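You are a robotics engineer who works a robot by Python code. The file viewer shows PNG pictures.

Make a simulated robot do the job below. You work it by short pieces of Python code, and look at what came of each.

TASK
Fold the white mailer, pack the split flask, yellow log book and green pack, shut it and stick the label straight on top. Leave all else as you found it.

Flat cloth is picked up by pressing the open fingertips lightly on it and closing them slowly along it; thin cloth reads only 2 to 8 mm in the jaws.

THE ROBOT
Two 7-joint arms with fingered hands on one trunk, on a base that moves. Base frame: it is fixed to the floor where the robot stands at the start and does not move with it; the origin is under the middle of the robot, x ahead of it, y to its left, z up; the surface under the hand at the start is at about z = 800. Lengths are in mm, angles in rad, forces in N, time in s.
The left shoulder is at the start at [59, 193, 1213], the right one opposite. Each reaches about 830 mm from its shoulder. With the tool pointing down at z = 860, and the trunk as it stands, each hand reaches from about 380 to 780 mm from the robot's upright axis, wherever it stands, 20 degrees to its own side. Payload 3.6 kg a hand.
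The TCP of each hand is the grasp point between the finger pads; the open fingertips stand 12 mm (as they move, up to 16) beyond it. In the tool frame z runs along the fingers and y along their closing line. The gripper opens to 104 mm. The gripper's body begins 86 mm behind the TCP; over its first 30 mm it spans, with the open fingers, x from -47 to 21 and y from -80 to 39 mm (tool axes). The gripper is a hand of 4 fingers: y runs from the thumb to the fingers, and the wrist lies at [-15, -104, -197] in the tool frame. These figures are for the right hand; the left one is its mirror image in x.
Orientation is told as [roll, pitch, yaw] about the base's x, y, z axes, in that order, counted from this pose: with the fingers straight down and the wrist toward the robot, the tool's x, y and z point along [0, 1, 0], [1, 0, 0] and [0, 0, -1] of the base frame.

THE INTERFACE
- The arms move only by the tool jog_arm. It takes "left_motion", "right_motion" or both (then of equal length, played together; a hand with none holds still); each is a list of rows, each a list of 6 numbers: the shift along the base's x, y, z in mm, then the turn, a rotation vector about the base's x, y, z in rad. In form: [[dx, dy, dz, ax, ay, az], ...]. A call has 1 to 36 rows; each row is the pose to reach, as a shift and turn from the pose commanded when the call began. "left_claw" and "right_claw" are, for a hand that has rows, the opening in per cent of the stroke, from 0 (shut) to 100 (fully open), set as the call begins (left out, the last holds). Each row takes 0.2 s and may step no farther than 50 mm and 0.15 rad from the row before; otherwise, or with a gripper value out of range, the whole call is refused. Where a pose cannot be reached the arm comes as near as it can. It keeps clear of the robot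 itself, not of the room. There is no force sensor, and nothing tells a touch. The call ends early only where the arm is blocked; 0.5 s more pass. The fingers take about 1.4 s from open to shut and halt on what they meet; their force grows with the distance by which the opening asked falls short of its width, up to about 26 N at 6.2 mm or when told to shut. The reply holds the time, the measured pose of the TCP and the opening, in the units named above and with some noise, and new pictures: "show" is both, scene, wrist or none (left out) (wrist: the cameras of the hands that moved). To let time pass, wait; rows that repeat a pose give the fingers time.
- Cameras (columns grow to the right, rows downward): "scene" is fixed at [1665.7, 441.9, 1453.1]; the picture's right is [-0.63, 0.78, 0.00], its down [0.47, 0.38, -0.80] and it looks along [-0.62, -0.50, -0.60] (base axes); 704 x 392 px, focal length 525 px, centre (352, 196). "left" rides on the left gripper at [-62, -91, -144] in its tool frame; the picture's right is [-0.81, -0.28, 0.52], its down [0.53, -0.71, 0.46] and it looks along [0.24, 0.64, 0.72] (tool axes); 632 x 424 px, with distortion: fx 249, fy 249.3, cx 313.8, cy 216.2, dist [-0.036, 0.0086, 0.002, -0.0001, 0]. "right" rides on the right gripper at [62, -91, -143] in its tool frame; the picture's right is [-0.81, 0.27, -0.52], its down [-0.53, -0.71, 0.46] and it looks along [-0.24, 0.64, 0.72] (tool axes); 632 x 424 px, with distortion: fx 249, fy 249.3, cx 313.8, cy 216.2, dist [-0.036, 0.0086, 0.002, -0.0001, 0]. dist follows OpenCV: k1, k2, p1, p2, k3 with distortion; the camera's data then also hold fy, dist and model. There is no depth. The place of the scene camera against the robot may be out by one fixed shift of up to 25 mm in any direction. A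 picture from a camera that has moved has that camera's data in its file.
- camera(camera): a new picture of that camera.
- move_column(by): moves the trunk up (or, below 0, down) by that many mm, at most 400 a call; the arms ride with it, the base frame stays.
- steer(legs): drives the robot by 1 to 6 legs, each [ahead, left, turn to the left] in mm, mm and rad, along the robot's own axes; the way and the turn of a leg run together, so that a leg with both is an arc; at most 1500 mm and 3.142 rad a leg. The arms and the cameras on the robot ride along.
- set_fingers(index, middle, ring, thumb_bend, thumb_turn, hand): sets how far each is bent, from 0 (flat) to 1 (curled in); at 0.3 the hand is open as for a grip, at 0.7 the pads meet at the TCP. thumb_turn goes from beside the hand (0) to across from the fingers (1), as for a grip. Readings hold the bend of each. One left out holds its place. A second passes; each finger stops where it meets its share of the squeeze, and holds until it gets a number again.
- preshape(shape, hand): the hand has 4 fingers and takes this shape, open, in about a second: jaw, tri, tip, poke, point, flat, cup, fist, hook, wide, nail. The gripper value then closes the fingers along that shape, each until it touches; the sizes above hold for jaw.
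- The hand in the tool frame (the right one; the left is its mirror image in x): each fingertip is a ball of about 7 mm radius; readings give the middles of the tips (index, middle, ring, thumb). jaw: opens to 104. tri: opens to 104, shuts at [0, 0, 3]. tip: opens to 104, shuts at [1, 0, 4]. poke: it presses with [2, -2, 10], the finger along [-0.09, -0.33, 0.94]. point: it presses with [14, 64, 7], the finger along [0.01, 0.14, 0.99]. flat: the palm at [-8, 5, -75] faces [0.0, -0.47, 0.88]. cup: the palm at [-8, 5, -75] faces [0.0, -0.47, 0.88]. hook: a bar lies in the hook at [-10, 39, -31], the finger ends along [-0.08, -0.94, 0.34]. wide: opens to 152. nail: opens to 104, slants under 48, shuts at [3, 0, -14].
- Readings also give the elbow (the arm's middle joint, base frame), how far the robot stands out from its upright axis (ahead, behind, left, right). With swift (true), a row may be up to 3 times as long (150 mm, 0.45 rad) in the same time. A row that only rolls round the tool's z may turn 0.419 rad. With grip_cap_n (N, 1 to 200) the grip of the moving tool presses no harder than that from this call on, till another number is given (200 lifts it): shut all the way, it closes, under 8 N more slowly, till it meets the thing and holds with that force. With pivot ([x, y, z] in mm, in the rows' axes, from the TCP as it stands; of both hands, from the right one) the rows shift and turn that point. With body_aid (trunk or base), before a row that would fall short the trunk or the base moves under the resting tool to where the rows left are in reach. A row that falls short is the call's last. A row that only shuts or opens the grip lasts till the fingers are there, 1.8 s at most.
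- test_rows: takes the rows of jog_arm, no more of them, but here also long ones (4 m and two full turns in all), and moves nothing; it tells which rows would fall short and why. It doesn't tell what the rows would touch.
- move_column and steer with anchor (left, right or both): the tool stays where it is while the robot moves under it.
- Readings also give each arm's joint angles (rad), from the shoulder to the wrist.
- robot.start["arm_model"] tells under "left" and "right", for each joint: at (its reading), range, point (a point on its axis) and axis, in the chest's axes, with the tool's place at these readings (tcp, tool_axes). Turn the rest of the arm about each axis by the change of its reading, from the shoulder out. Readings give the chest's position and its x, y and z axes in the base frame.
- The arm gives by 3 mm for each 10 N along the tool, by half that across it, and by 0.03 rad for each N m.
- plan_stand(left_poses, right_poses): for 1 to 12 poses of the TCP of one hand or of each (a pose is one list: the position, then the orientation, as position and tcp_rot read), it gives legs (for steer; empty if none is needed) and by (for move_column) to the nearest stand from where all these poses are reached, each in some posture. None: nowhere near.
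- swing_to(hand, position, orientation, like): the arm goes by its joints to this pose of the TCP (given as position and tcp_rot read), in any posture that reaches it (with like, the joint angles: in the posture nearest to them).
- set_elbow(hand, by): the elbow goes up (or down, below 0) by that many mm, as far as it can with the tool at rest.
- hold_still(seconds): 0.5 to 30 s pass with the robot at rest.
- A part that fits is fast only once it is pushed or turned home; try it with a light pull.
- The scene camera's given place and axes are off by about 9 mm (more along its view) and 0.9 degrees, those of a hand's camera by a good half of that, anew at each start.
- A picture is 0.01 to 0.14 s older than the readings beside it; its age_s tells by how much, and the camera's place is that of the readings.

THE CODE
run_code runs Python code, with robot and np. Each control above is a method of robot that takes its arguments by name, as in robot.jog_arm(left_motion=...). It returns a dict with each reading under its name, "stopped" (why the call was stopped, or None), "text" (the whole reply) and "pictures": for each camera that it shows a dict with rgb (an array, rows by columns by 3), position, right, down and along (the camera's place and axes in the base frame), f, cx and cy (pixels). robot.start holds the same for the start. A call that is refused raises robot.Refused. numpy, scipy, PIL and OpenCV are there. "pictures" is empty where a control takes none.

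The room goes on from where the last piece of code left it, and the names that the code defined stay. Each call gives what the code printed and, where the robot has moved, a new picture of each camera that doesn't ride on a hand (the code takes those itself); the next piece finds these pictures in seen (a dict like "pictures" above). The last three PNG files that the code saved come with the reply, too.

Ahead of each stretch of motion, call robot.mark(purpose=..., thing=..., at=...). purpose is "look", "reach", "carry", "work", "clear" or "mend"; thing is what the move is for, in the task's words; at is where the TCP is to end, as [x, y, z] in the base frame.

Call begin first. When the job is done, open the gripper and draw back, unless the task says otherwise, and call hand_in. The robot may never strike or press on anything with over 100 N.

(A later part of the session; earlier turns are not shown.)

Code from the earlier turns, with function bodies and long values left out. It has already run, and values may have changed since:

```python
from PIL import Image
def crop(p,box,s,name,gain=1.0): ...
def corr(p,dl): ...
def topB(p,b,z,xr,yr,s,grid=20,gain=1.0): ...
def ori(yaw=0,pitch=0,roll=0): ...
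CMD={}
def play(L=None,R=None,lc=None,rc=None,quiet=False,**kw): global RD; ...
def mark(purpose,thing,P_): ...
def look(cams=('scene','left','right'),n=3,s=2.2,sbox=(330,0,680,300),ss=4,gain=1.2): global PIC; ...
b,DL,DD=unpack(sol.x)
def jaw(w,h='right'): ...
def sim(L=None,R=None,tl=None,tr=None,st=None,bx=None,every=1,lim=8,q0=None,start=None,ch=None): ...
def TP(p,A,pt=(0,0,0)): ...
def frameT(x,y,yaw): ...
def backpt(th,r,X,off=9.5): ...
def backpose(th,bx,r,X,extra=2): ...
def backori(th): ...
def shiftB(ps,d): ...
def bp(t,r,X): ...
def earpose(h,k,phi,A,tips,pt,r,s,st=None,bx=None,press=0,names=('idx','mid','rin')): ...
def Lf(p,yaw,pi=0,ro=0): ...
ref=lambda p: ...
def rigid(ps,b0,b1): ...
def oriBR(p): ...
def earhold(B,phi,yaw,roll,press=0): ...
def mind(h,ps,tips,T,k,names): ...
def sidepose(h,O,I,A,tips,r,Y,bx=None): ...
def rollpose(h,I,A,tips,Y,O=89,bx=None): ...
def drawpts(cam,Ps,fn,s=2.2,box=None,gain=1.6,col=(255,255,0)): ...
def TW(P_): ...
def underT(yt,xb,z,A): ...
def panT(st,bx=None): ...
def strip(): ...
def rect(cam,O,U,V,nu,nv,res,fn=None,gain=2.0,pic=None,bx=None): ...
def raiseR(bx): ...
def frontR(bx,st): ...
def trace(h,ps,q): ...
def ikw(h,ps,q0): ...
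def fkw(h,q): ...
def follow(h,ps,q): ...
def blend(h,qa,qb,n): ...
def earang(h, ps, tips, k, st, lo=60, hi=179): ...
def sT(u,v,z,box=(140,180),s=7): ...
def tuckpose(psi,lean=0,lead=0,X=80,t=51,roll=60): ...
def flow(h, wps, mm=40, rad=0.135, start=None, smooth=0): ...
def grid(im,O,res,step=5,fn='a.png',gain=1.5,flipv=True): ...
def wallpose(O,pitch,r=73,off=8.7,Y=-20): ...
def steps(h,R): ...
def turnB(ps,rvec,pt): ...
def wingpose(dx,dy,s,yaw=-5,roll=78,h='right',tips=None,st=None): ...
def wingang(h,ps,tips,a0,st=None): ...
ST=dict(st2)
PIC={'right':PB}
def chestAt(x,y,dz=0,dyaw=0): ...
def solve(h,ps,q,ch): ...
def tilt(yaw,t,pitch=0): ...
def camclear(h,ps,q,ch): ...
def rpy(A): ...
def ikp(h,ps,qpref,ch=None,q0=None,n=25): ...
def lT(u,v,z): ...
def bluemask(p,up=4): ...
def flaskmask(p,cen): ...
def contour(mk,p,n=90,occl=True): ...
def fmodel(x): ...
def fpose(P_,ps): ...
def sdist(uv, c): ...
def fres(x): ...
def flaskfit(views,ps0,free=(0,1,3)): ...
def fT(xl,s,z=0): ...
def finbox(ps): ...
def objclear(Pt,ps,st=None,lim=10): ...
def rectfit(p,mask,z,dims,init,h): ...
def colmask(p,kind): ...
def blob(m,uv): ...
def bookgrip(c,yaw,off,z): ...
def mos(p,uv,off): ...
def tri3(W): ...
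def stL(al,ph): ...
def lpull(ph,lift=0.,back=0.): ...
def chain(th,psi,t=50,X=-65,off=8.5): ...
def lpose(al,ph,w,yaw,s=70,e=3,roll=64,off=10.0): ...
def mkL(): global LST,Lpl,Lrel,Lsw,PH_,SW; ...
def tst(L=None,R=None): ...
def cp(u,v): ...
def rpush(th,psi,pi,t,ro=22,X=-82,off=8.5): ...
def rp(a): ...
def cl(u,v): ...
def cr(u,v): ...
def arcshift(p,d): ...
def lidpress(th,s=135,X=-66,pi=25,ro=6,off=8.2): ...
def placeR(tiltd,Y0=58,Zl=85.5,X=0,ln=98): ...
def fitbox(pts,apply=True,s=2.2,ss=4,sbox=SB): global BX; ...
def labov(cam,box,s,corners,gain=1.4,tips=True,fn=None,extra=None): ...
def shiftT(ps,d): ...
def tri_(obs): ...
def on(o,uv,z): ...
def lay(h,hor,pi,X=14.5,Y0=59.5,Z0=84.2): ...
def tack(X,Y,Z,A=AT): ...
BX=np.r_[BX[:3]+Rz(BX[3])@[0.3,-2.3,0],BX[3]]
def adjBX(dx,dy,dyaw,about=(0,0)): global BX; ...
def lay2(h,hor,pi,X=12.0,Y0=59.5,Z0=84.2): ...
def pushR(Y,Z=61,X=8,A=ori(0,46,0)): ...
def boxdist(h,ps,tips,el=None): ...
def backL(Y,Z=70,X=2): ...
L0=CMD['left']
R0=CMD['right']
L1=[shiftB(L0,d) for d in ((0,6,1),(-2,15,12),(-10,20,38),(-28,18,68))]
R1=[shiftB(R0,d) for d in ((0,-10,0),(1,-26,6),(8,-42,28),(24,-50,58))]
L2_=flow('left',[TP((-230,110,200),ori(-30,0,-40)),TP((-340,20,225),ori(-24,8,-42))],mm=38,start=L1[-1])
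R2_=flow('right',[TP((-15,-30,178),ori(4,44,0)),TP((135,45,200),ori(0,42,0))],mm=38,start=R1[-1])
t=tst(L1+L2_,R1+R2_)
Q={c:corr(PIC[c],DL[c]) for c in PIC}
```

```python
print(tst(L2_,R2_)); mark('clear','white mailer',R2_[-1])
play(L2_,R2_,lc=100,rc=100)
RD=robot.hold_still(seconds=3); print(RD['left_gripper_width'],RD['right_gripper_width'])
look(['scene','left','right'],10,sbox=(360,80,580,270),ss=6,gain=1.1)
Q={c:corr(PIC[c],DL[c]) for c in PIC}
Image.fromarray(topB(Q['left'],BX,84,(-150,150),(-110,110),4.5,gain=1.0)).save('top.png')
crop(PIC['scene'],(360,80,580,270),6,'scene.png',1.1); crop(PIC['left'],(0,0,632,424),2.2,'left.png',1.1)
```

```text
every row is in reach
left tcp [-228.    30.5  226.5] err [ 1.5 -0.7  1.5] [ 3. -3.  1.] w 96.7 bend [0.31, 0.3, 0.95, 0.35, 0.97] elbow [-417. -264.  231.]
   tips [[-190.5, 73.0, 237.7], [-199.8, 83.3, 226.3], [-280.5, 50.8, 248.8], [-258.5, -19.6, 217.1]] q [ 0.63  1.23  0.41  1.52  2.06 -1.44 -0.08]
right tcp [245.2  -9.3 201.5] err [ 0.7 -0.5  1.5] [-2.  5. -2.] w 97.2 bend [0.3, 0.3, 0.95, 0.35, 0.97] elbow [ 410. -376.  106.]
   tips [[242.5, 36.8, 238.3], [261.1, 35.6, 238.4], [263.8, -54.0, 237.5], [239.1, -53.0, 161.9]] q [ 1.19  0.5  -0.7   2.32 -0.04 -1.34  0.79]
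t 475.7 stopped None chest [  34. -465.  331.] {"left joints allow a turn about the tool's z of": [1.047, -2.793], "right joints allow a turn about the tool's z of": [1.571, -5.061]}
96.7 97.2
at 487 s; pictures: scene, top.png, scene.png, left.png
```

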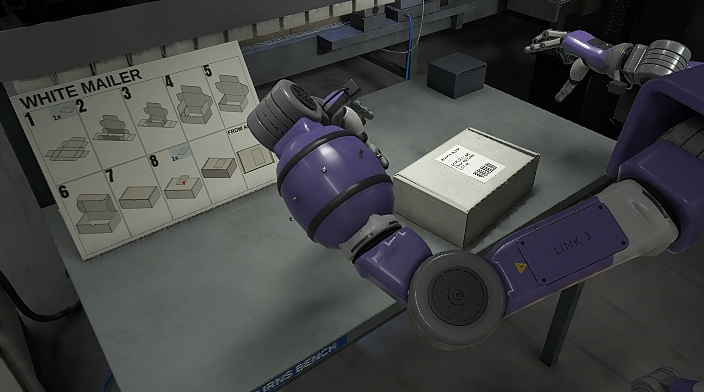

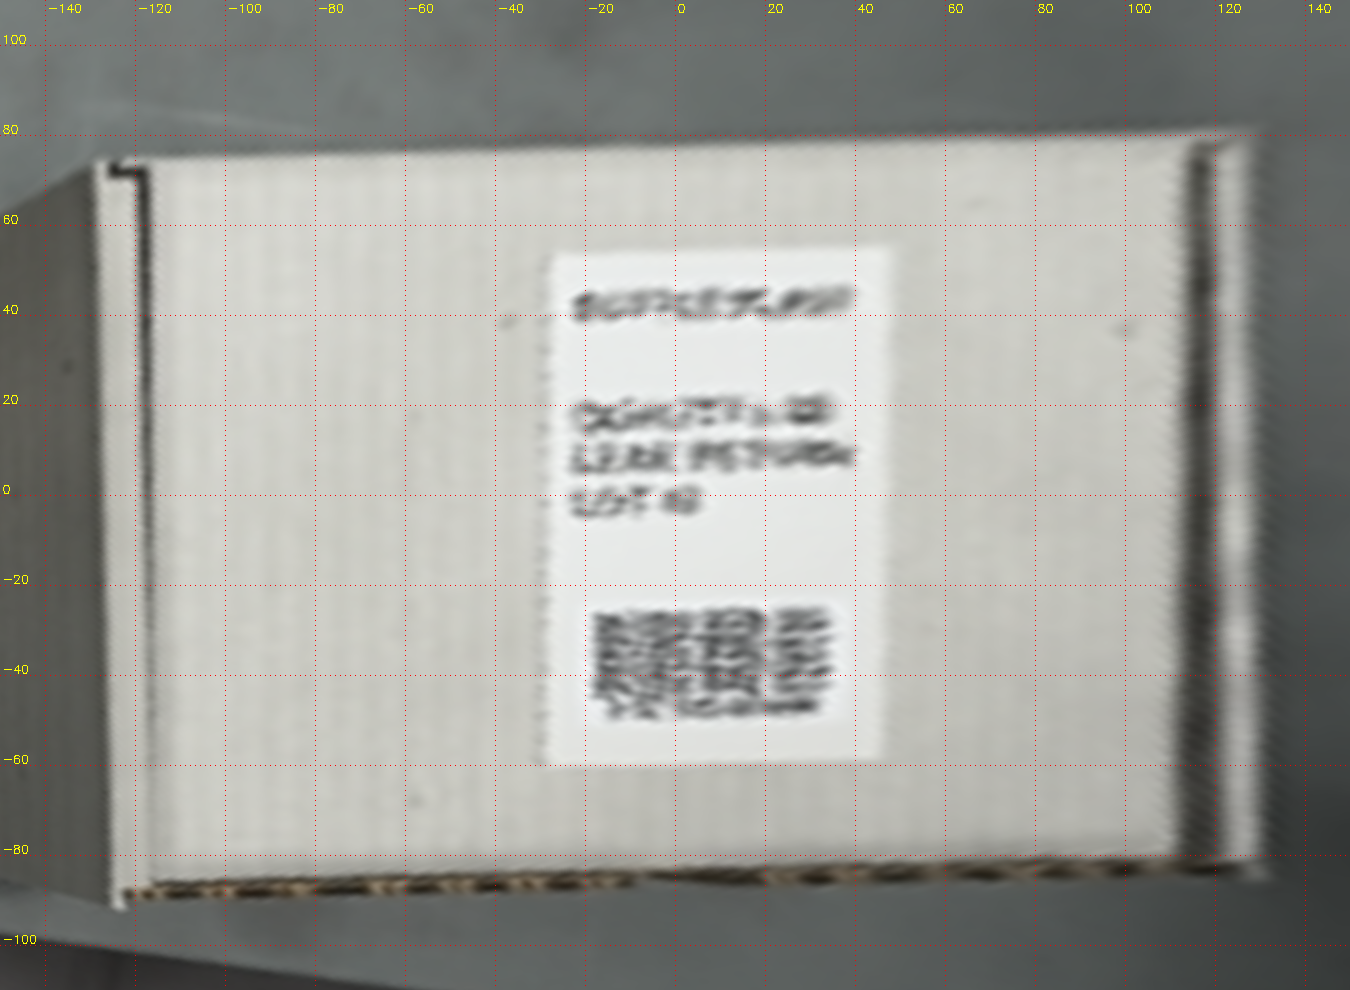

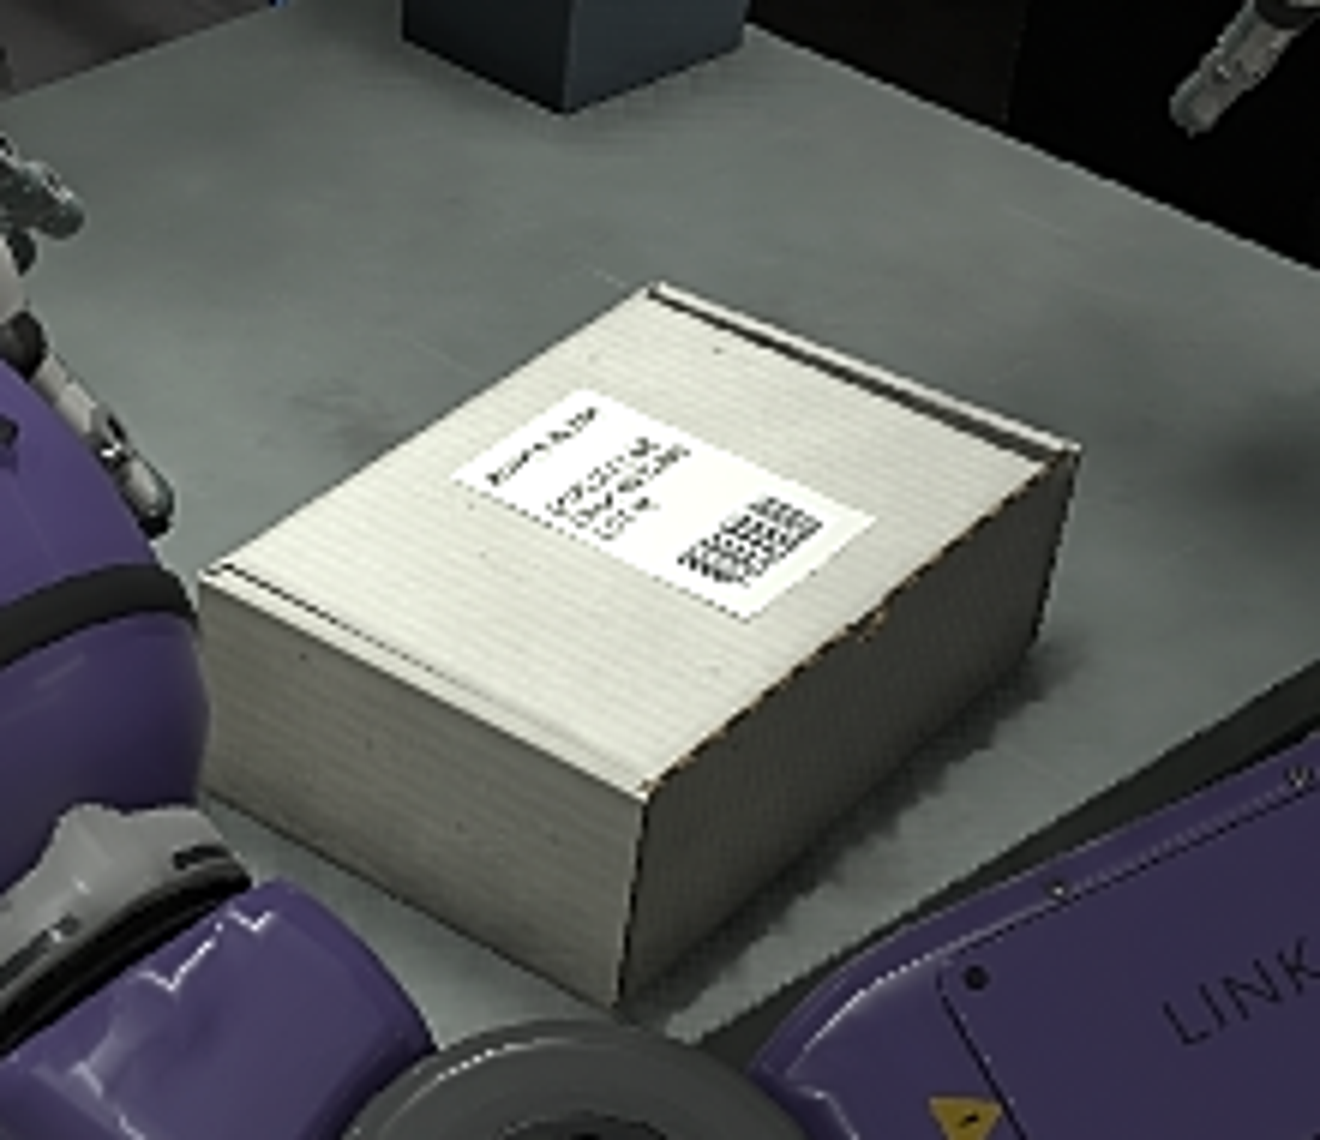

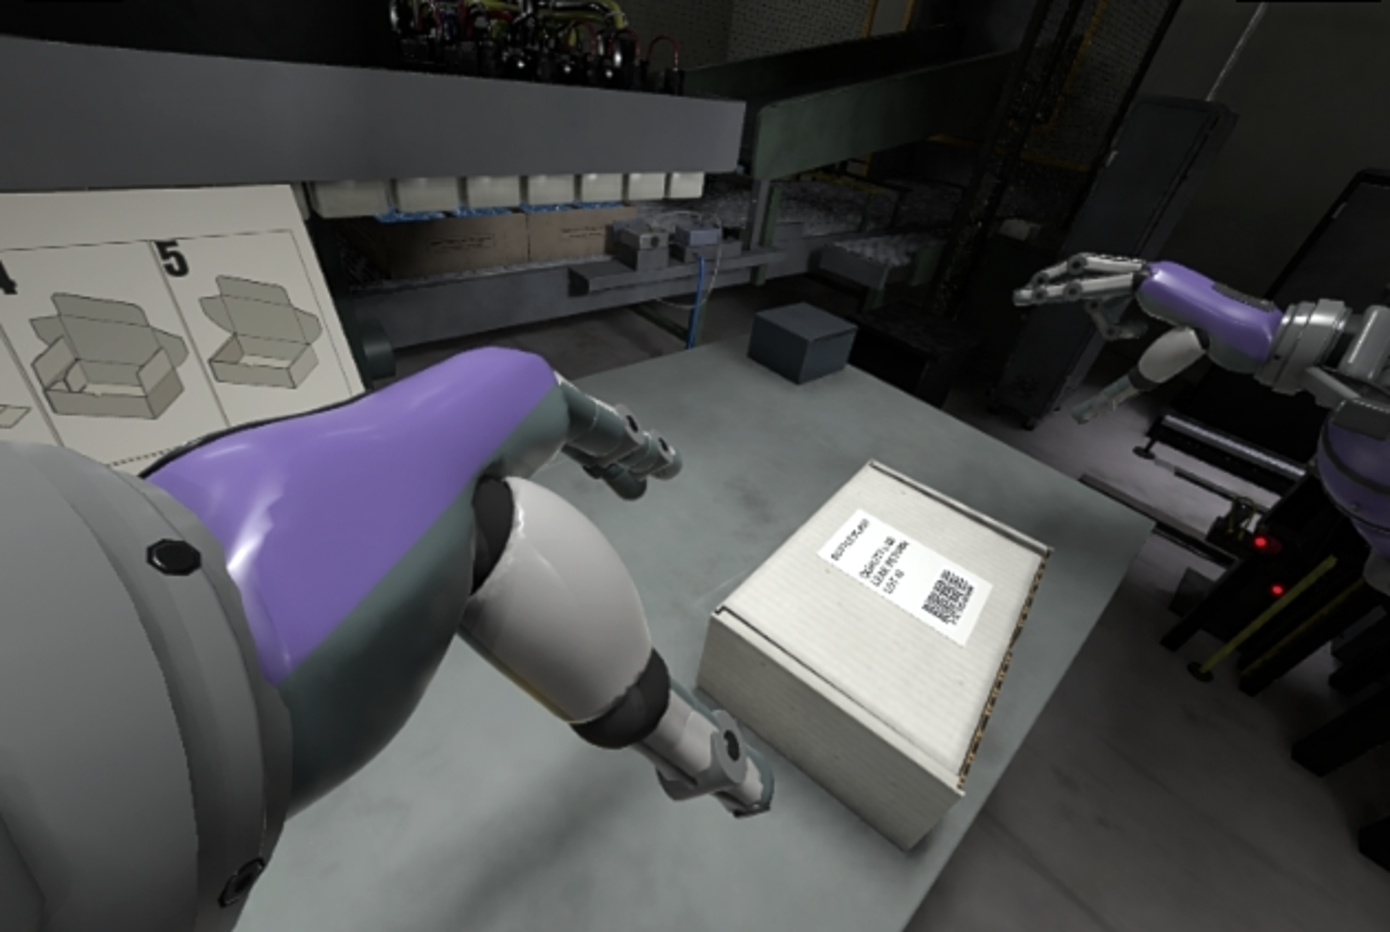

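Request:
hand_in()

```text
Handed in.
```

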